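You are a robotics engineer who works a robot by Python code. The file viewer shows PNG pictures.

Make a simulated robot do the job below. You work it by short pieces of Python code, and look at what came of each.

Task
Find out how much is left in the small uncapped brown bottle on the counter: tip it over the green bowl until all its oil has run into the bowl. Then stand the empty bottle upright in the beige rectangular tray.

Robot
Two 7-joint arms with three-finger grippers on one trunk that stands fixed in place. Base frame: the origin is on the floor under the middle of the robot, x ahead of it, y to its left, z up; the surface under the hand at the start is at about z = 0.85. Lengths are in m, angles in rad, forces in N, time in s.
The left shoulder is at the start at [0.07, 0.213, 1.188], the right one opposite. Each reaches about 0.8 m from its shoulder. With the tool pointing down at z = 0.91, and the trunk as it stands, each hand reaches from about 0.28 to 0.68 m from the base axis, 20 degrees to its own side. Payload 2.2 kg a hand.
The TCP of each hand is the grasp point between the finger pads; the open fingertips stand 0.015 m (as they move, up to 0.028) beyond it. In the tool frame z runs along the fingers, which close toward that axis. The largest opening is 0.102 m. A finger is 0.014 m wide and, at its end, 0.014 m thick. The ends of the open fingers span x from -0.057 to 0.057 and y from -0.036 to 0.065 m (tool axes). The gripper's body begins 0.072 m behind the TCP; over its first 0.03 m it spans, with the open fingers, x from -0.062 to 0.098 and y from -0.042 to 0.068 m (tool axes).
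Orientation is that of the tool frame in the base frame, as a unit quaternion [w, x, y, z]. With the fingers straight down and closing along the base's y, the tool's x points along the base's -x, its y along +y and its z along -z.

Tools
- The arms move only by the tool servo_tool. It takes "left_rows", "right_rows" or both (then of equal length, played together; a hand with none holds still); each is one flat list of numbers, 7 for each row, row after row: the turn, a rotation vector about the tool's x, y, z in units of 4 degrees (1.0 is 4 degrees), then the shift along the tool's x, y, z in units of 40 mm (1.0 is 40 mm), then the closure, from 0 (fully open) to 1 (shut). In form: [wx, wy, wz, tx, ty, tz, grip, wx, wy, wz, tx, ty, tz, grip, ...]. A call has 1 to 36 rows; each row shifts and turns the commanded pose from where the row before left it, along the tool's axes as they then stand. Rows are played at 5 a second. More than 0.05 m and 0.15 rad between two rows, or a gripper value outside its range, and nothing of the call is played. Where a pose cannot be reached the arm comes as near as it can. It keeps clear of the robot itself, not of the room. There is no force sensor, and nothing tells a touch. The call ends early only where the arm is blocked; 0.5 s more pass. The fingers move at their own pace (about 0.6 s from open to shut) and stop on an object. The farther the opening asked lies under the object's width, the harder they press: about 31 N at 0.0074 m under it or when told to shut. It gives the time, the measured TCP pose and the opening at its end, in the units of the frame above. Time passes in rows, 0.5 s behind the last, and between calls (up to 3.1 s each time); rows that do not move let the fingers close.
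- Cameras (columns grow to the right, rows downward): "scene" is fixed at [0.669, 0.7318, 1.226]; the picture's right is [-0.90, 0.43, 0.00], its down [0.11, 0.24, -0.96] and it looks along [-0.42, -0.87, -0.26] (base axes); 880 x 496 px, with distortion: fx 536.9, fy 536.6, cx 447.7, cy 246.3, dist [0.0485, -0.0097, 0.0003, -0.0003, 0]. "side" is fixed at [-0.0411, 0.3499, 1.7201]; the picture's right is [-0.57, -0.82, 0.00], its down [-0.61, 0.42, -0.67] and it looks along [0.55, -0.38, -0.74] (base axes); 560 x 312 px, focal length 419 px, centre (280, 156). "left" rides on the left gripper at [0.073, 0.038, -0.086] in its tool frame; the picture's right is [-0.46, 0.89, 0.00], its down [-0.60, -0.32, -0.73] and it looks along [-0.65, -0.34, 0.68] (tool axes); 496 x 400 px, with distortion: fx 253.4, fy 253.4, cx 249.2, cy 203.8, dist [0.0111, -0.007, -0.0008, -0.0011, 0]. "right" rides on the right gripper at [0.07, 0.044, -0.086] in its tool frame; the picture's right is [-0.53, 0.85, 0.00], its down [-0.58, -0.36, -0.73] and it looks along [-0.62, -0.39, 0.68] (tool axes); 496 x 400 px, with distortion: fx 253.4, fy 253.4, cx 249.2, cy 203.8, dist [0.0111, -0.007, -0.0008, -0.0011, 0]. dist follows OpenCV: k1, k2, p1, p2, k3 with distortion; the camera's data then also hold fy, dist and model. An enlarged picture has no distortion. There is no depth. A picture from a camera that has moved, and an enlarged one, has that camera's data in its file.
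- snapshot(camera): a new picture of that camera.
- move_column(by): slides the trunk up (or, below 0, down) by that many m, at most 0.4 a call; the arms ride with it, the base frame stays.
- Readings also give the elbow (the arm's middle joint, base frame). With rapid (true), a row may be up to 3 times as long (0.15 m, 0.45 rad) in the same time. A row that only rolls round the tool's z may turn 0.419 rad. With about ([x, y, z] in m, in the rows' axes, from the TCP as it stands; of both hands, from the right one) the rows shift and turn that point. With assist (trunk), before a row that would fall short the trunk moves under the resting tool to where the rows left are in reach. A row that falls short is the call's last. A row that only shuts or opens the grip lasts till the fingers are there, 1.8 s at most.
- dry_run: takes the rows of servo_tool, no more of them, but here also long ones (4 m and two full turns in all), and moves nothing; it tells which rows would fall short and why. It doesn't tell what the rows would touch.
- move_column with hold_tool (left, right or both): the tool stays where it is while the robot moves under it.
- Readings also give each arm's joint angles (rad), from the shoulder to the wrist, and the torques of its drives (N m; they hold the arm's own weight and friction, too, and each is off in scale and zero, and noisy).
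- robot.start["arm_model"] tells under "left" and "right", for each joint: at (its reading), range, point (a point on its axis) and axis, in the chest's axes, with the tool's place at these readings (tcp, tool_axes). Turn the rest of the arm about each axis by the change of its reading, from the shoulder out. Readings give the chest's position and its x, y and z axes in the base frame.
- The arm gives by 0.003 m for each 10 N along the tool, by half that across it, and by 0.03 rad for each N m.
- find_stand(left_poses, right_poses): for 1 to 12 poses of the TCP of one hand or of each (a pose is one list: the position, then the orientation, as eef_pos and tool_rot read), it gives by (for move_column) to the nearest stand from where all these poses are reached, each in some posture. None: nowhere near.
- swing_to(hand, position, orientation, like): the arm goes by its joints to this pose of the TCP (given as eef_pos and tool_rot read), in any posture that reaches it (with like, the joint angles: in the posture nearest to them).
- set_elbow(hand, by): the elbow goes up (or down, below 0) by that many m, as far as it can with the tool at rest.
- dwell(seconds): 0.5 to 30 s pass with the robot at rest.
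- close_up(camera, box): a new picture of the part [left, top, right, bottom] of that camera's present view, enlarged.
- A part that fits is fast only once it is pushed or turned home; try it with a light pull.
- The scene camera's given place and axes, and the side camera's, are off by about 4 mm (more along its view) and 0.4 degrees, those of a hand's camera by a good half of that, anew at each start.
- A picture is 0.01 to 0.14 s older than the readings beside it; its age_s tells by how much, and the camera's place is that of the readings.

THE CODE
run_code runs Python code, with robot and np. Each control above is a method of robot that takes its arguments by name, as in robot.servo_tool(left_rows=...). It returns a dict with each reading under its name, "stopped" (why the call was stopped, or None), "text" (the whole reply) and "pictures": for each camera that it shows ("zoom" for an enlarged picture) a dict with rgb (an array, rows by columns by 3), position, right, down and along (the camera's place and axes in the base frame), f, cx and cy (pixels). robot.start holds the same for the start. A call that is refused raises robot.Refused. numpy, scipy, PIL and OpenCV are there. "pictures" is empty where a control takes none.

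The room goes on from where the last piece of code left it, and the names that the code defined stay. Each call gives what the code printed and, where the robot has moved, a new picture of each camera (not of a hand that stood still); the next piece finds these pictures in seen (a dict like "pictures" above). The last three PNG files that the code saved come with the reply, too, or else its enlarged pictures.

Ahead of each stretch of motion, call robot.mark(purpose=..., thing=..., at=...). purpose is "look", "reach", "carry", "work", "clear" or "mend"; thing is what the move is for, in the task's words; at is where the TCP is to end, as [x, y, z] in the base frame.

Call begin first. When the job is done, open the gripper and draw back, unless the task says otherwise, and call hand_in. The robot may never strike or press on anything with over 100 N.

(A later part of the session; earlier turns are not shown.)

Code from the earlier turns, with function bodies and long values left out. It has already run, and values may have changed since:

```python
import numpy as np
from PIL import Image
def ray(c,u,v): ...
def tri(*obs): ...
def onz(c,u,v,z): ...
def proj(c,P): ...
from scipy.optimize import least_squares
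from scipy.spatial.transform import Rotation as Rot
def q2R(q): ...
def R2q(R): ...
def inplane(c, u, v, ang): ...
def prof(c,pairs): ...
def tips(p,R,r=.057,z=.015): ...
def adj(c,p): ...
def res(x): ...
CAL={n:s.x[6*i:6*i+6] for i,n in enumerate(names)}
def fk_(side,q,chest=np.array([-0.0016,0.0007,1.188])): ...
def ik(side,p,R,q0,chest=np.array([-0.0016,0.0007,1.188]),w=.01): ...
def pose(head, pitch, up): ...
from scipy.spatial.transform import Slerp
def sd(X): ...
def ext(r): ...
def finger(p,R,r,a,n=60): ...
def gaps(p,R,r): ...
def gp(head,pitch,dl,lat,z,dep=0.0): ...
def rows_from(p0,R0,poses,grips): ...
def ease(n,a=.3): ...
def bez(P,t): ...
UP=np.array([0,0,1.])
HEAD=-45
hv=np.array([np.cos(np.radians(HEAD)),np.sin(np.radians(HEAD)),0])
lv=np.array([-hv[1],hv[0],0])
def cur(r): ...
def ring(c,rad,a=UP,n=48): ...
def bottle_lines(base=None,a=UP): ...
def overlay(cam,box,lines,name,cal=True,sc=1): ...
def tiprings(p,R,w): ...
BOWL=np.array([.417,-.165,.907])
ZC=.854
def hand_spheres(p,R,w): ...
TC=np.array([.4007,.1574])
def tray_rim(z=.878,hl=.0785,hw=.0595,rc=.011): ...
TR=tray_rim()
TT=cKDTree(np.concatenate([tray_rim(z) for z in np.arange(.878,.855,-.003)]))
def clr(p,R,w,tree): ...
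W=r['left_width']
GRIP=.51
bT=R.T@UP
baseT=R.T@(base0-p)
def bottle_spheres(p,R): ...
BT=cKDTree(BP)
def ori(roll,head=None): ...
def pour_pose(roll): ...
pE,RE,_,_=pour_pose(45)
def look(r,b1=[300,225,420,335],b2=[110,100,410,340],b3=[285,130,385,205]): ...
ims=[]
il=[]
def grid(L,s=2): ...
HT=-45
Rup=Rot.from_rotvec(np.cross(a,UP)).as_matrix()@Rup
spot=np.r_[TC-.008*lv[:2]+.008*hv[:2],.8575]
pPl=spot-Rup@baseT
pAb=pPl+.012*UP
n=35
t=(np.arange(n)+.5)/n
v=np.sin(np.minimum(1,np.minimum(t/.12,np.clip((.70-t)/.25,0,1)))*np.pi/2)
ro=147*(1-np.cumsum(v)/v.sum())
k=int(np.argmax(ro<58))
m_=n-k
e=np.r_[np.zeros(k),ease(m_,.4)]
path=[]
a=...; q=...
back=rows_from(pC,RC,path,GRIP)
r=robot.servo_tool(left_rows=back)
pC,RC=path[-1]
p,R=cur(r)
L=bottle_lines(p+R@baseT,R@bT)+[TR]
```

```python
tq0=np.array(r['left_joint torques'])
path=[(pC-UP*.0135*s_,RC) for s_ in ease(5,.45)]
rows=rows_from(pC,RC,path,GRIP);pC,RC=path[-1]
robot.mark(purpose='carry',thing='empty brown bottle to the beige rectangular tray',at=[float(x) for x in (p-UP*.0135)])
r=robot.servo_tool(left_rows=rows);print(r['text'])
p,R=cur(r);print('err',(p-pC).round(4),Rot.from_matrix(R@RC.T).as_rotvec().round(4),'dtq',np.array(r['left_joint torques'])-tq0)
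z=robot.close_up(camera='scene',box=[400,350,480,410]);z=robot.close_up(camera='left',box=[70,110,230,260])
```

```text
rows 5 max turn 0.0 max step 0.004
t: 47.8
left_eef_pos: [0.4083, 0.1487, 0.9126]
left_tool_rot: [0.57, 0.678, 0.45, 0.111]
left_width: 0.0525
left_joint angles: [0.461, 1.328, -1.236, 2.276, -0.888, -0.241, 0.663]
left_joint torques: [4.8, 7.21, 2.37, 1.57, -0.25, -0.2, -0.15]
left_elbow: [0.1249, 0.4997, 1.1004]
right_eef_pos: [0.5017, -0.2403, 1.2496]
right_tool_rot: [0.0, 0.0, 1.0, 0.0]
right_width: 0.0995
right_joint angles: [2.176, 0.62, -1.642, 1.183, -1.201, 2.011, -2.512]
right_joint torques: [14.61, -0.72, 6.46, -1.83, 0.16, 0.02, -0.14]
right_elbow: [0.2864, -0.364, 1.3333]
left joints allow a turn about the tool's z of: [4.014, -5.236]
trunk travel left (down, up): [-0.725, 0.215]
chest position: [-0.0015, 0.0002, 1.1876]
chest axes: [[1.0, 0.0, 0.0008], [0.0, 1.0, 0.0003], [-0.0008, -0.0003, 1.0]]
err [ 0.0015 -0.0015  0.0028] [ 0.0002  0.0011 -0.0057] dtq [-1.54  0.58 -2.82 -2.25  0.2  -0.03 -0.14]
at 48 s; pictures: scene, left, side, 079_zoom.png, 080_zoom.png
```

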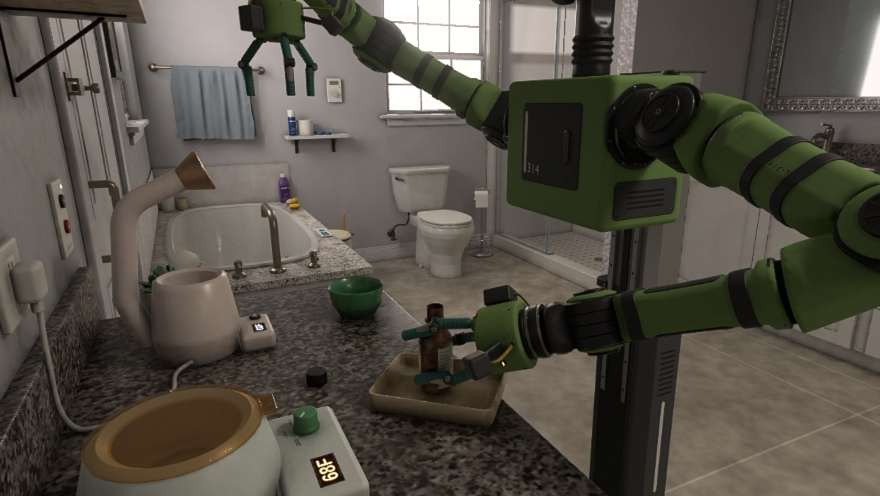

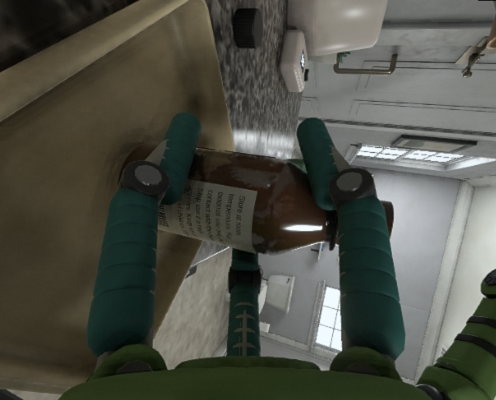

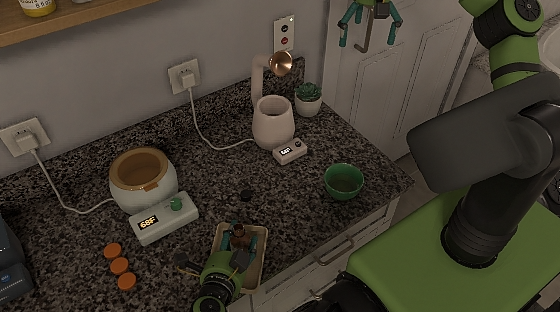

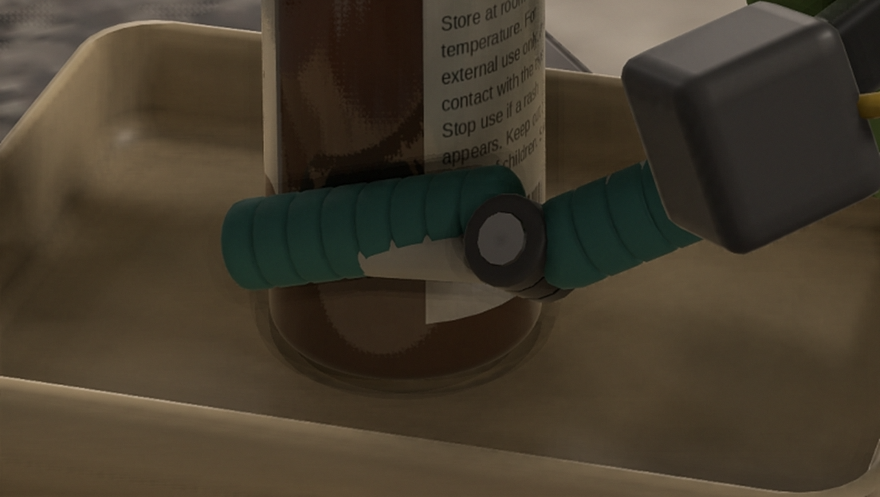

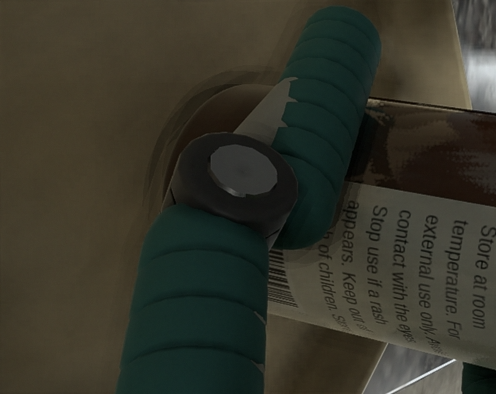

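```python
q=np.array(r['left_joint angles']);P0=fk_('left',q)[0]
J=np.array([(fk_('left',q+1e-5*np.eye(7)[i])[0]-P0)/1e-5 for i in range(7)])
print(J.round(3));dt=np.array(r['left_joint torques'])-tq0
print('force on hand',-np.linalg.lstsq(J,dt,rcond=None)[0].round(1))
B=(p+R@baseT)[:2];print('bottle',B,(p+R@baseT)[2])
dz=(p+R@baseT)[2]-ZC
off=p-pC
# release: open to 76 mm with a 2.5 mm shift to the two-finger side, then draw back and up
pO=pC+.0025*lv+.001*UP
pOut=pO-.075*hv+.075*UP+.02*lv
Rout=Rot.from_rotvec(UP*np.radians(-10)).as_matrix()@RC;S=Slerp([0,1],Rot.from_matrix([RC,Rout]))
path=[(pC,RC),(pC+(pO-pC)*.4,RC),(pO,RC),(pO,RC)];gr=[.43,.34,.235,.235]
e=ease(11,.4)
for s_ in e:
    path.append((bez([pO,pO-.018*hv+.018*UP,pO-.055*hv+.05*UP+.003*lv,pOut],s_),S(min(1,max(0,(s_-.3)/.7))).as_matrix()));gr.append(.235*min(1,max(0,(1-s_)/.35)))
for (a,b),g in zip(path,gr):
    w=.1*(1-g);qq,er=ik('left',a,b,q);q=qq
    print(a.round(3),round(w,3),clr(a+off*[1,1,.3],b,w,TT),(gaps(a+off*[1,1,.3]-dz*UP,b,w/2+.007)[:,0]*1000).round(1),qq[[3,5]].round(2))
rel=rows_from(pC,RC,path,gr);print(robot.dry_run(left_rows=rel)['text'])
```

```text
[[ 0.275  0.     0.339]
 [ 0.029  0.397 -0.057]
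 [ 0.281  0.044  0.336]
 [-0.232 -0.336  0.269]
 [-0.001  0.021 -0.047]
 [-0.16  -0.131 -0.054]
 [-0.    -0.    -0.   ]]
force on hand [-1.1 -0.2  7.3]
bottle [0.40213508 0.14460229] 0.8588056639142756
[0.407 0.15  0.91 ] 0.057 (np.float64(0.0163), 'palm', np.float64(0.8698), 'f330') [-0.8 -0.1 -1.1] [ 2.27 -0.25]
[0.407 0.151 0.91 ] 0.066 (np.float64(0.0167), 'palm', np.float64(0.8672), 'f330') [3.2 3.6 2.4] [ 2.27 -0.25]
[0.409 0.152 0.911] 0.077 (np.float64(0.0115), 'k330', np.float64(0.8645), 'f330') [6.3 8.3 6.1] [ 2.27 -0.24]
[0.409 0.152 0.911] 0.077 (np.float64(0.0115), 'k330', np.float64(0.8645), 'f330') [6.3 8.3 6.1] [ 2.27 -0.24]
[0.408 0.153 0.912] 0.077 (np.float64(0.0116), 'k330', np.float64(0.8657), 'f330') [6.3 8.3 6.1] [ 2.27 -0.24]
[0.405 0.156 0.916] 0.077 (np.float64(0.0125), 'k330', np.float64(0.8695), 'f330') [6.8 8.4 6. ] [ 2.29 -0.24]
[0.4   0.161 0.922] 0.077 (np.float64(0.0152), 'k330', np.float64(0.8759), 'f330') [8.4 8.7 5.7] [ 2.31 -0.24]
[0.395 0.168 0.931] 0.077 (np.float64(0.0205), 'k330', np.float64(0.8845), 'f330') [10.2 10.8  5. ] [ 2.34 -0.24]
[0.388 0.176 0.941] 0.077 (np.float64(0.0264), 'k330', np.float64(0.8943), 'f330') [10.7 15.2  6.4] [ 2.35 -0.2 ]
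[0.382 0.185 0.951] 0.077 (np.float64(0.0326), 'k330', np.float64(0.9045), 'f330') [14.8 21.9 13.6] [ 2.36 -0.18]
[0.377 0.195 0.961] 0.079 (np.float64(0.0403), 'k330', np.float64(0.9141), 'f330') [26.4 31.4 25.6] [ 2.36 -0.21]
[0.373 0.204 0.971] 0.087 (np.float64(0.0452), 'f330', np.float64(0.9216), 'f330') [42.6 43.9 38.8] [ 2.35 -0.26]
[0.371 0.212 0.979] 0.094 (np.float64(0.05), 'f330', np.float64(0.9277), 'f330') [56.6 54.8 49.4] [ 2.34 -0.32]
[0.37  0.217 0.984] 0.098 (np.float64(0.0536), 'f330', np.float64(0.9316), 'f330') [65.9 62.4 56.5] [ 2.32 -0.36]
[0.37  0.219 0.986] 0.1 (np.float64(0.055), 'f330', np.float64(0.933), 'f330') [69.2 65.1 59. ] [ 2.32 -0.38]
rows 15 max turn 0.032 max step 0.0152
every row is in reach
at 48 s; pictures: scene, side
```

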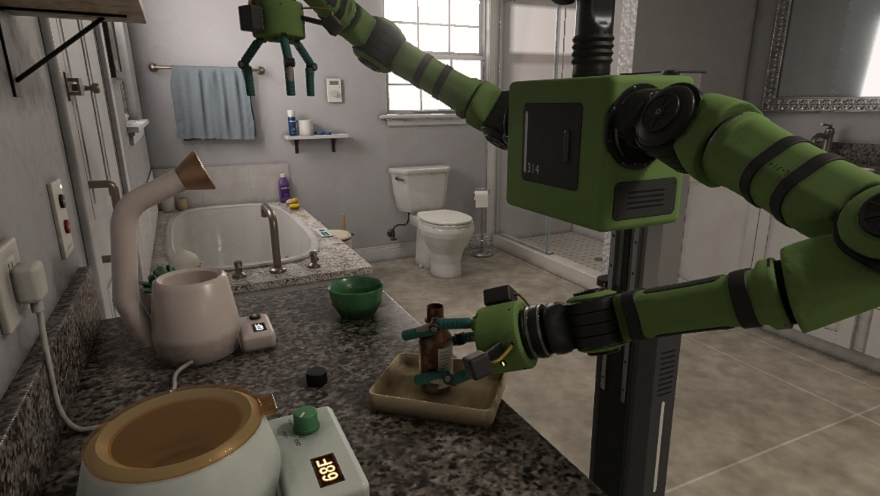

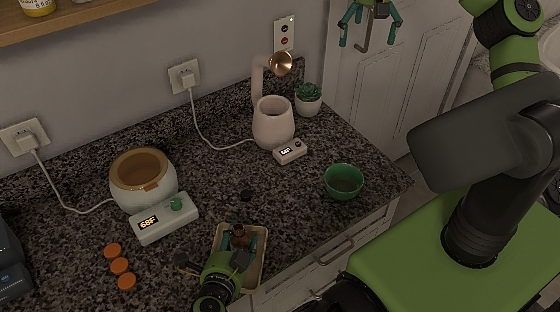

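```python
pOut=pO-.10*hv+.10*UP+.045*lv
Rout=Rot.from_rotvec(UP*np.radians(-14)).as_matrix()@RC;S=Slerp([0,1],Rot.from_matrix([RC,Rout]))
path=[(pC+.0005*UP,RC),(pC+(pO-pC)*.5,RC),(pO,RC),(pO,RC)];gr=[.43,.34,.235,.235]
for s_ in ease(13,.4):
    path.append((bez([pO,pO-.025*hv+.025*UP,pO-.075*hv+.07*UP+.004*lv,pOut],s_),S(min(1,max(0,(s_-.25)/.75))).as_matrix()));gr.append(.235*min(1,max(0,(.95-s_)/.35)))
cl=[(clr(a+off*[1,1,.3],b,.1*(1-g),TT)[0],gaps(a+off*[1,1,.3]-dz*UP,b,.1*(1-g)/2+.007)[:,0].min()) for (a,b),g in zip(path,gr)]
print(np.round(cl,4).T)
rel=rows_from(pC,RC,path,gr);d=robot.dry_run(left_rows=rel);print(d['text'])
if 'every row is in reach' in d['text'] and np.min(cl[2:])>.004:
    robot.mark(purpose='clear',thing='empty brown bottle in the beige rectangular tray',at=[float(x) for x in pOut])
    r=robot.servo_tool(left_rows=rel);print(r['text'])
    for cam,b in (('scene',[295,265,525,435]),('side',[300,150,385,208]),('side',[195,195,285,295])): zz=robot.close_up(camera=cam,box=b)
```

```text
[[ 0.0167  0.0166  0.0115  0.0115  0.0116  0.0125  0.0152  0.0208  0.0273
   0.0342  0.0443  0.0523  0.0603  0.0689  0.0766  0.0824  0.0845]
 [-0.0011  0.0022  0.0061  0.0061  0.0061  0.0061  0.0058  0.0051  0.0065
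   0.0152  0.0276  0.0403  0.0555  0.0684  0.0791  0.0849  0.0867]]
rows 17 max turn 0.035 max step 0.0177
every row is in reach
t: 52.1
left_eef_pos: [0.3714, 0.2543, 1.0109]
left_tool_rot: [0.578, 0.729, 0.364, 0.042]
left_width: 0.0993
left_joint angles: [-0.059, 1.984, -0.709, 2.213, -2.491, -0.653, 2.498]
left_joint torques: [5.17, 9.96, 4.54, -0.14, 0.42, -1.19, -0.14]
left_elbow: [0.0967, 0.495, 1.2883]
right_eef_pos: [0.5018, -0.2418, 1.2491]
right_tool_rot: [-0.001, 0.0, 1.0, 0.0]
right_width: 0.0995
right_joint angles: [2.175, 0.621, -1.642, 1.189, -1.203, 2.007, -2.51]
right_joint torques: [14.37, -0.71, 6.48, -2.06, 0.14, 0.02, -0.16]
right_elbow: [0.2886, -0.3644, 1.3384]
left joints allow a turn about the tool's z of: [5.76, -0.873]
trunk travel left (down, up): [-0.725, 0.215]
chest position: [-0.0016, 0.0001, 1.1899]
chest axes: [[1.0, 0.0, 0.0], [0.0, 1.0, 0.0001], [0.0, -0.0001, 1.0]]
at 52 s; pictures: scene, left, side, 086_zoom.png, 087_zoom.png, 088_zoom.png
```

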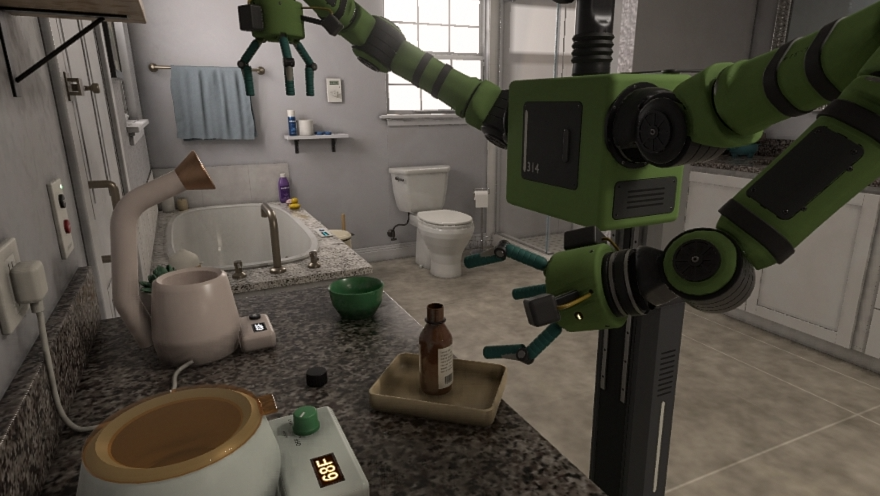

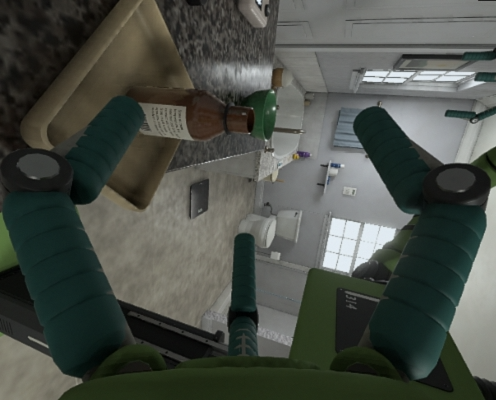

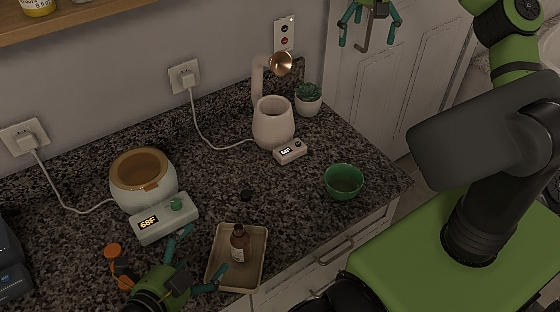

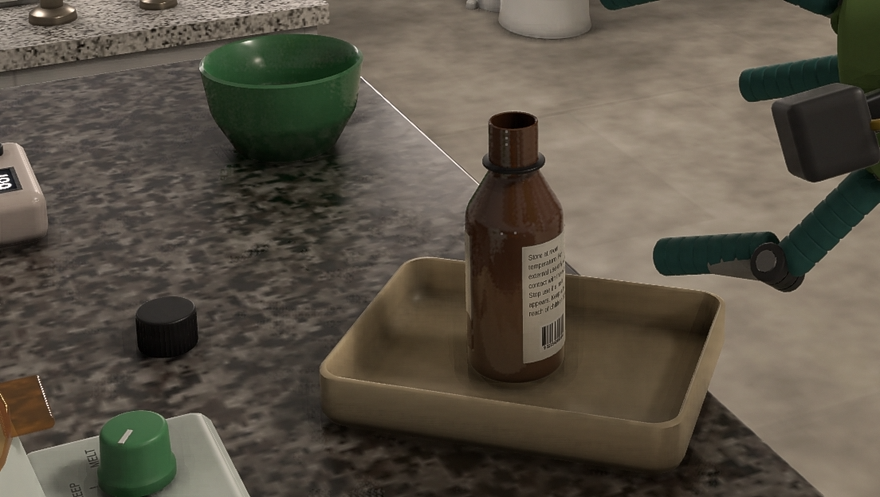

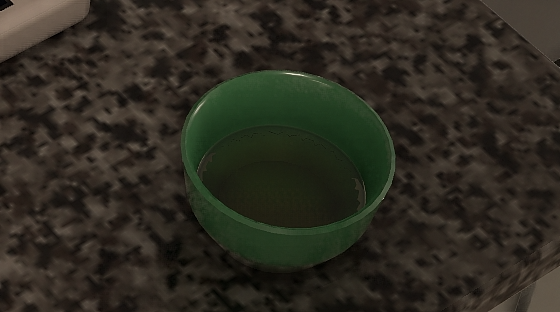

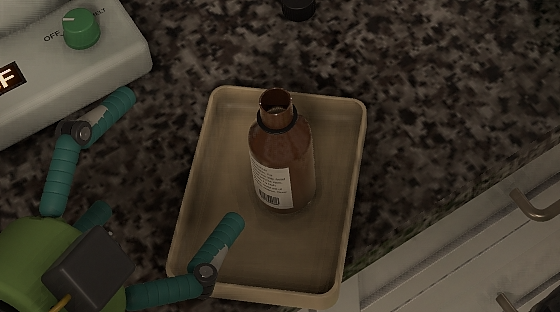

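```python
zz=adj(robot.close_up(camera='side',box=[300,150,385,208])['pictures']['zoom'],CAL['side'])
pts=[(197,172),(213,143),(240,129),(270,125),(305,130),(340,148),(360,172),(367,198)]
def res(x): return [np.linalg.norm((lambda o,d:o+d*(x[0]-o[2])/d[2])(*ray(zz,*q_))[:2]-BOWL[:2])-x[1] for q_ in pts]
s=least_squares(lambda x:np.array(res(x))*1000,[.88,.04]);print(s.x,s.fun.round(1))
h=s.x[0]-.859;r1=s.x[1]
for r0 in (.022,.028): print('depth',h.round(4),'ml',round(np.pi*h/3*(r0*r0+r0*r1+r1*r1)*1e6))
print('rim check',onz(zz,288,149,.907))
```

```text
[0.87665827 0.04073873] [-0.6  0.6  0.2 -0.4 -0.3  0.1  0.2  0.2]
depth 0.0177 ml 56
depth 0.0177 ml 66
rim check [ 0.4172 -0.1654  0.907 ]
at 52 s; pictures: 090_zoom.png
```

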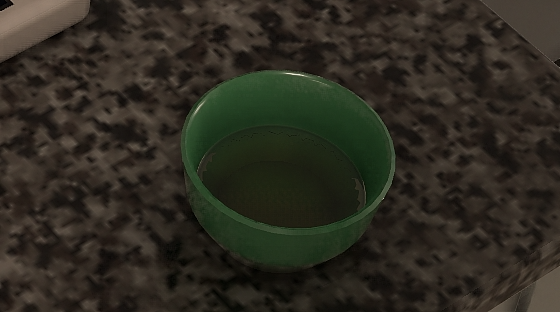

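Request:
hand_in()

```text
Handed in.
```

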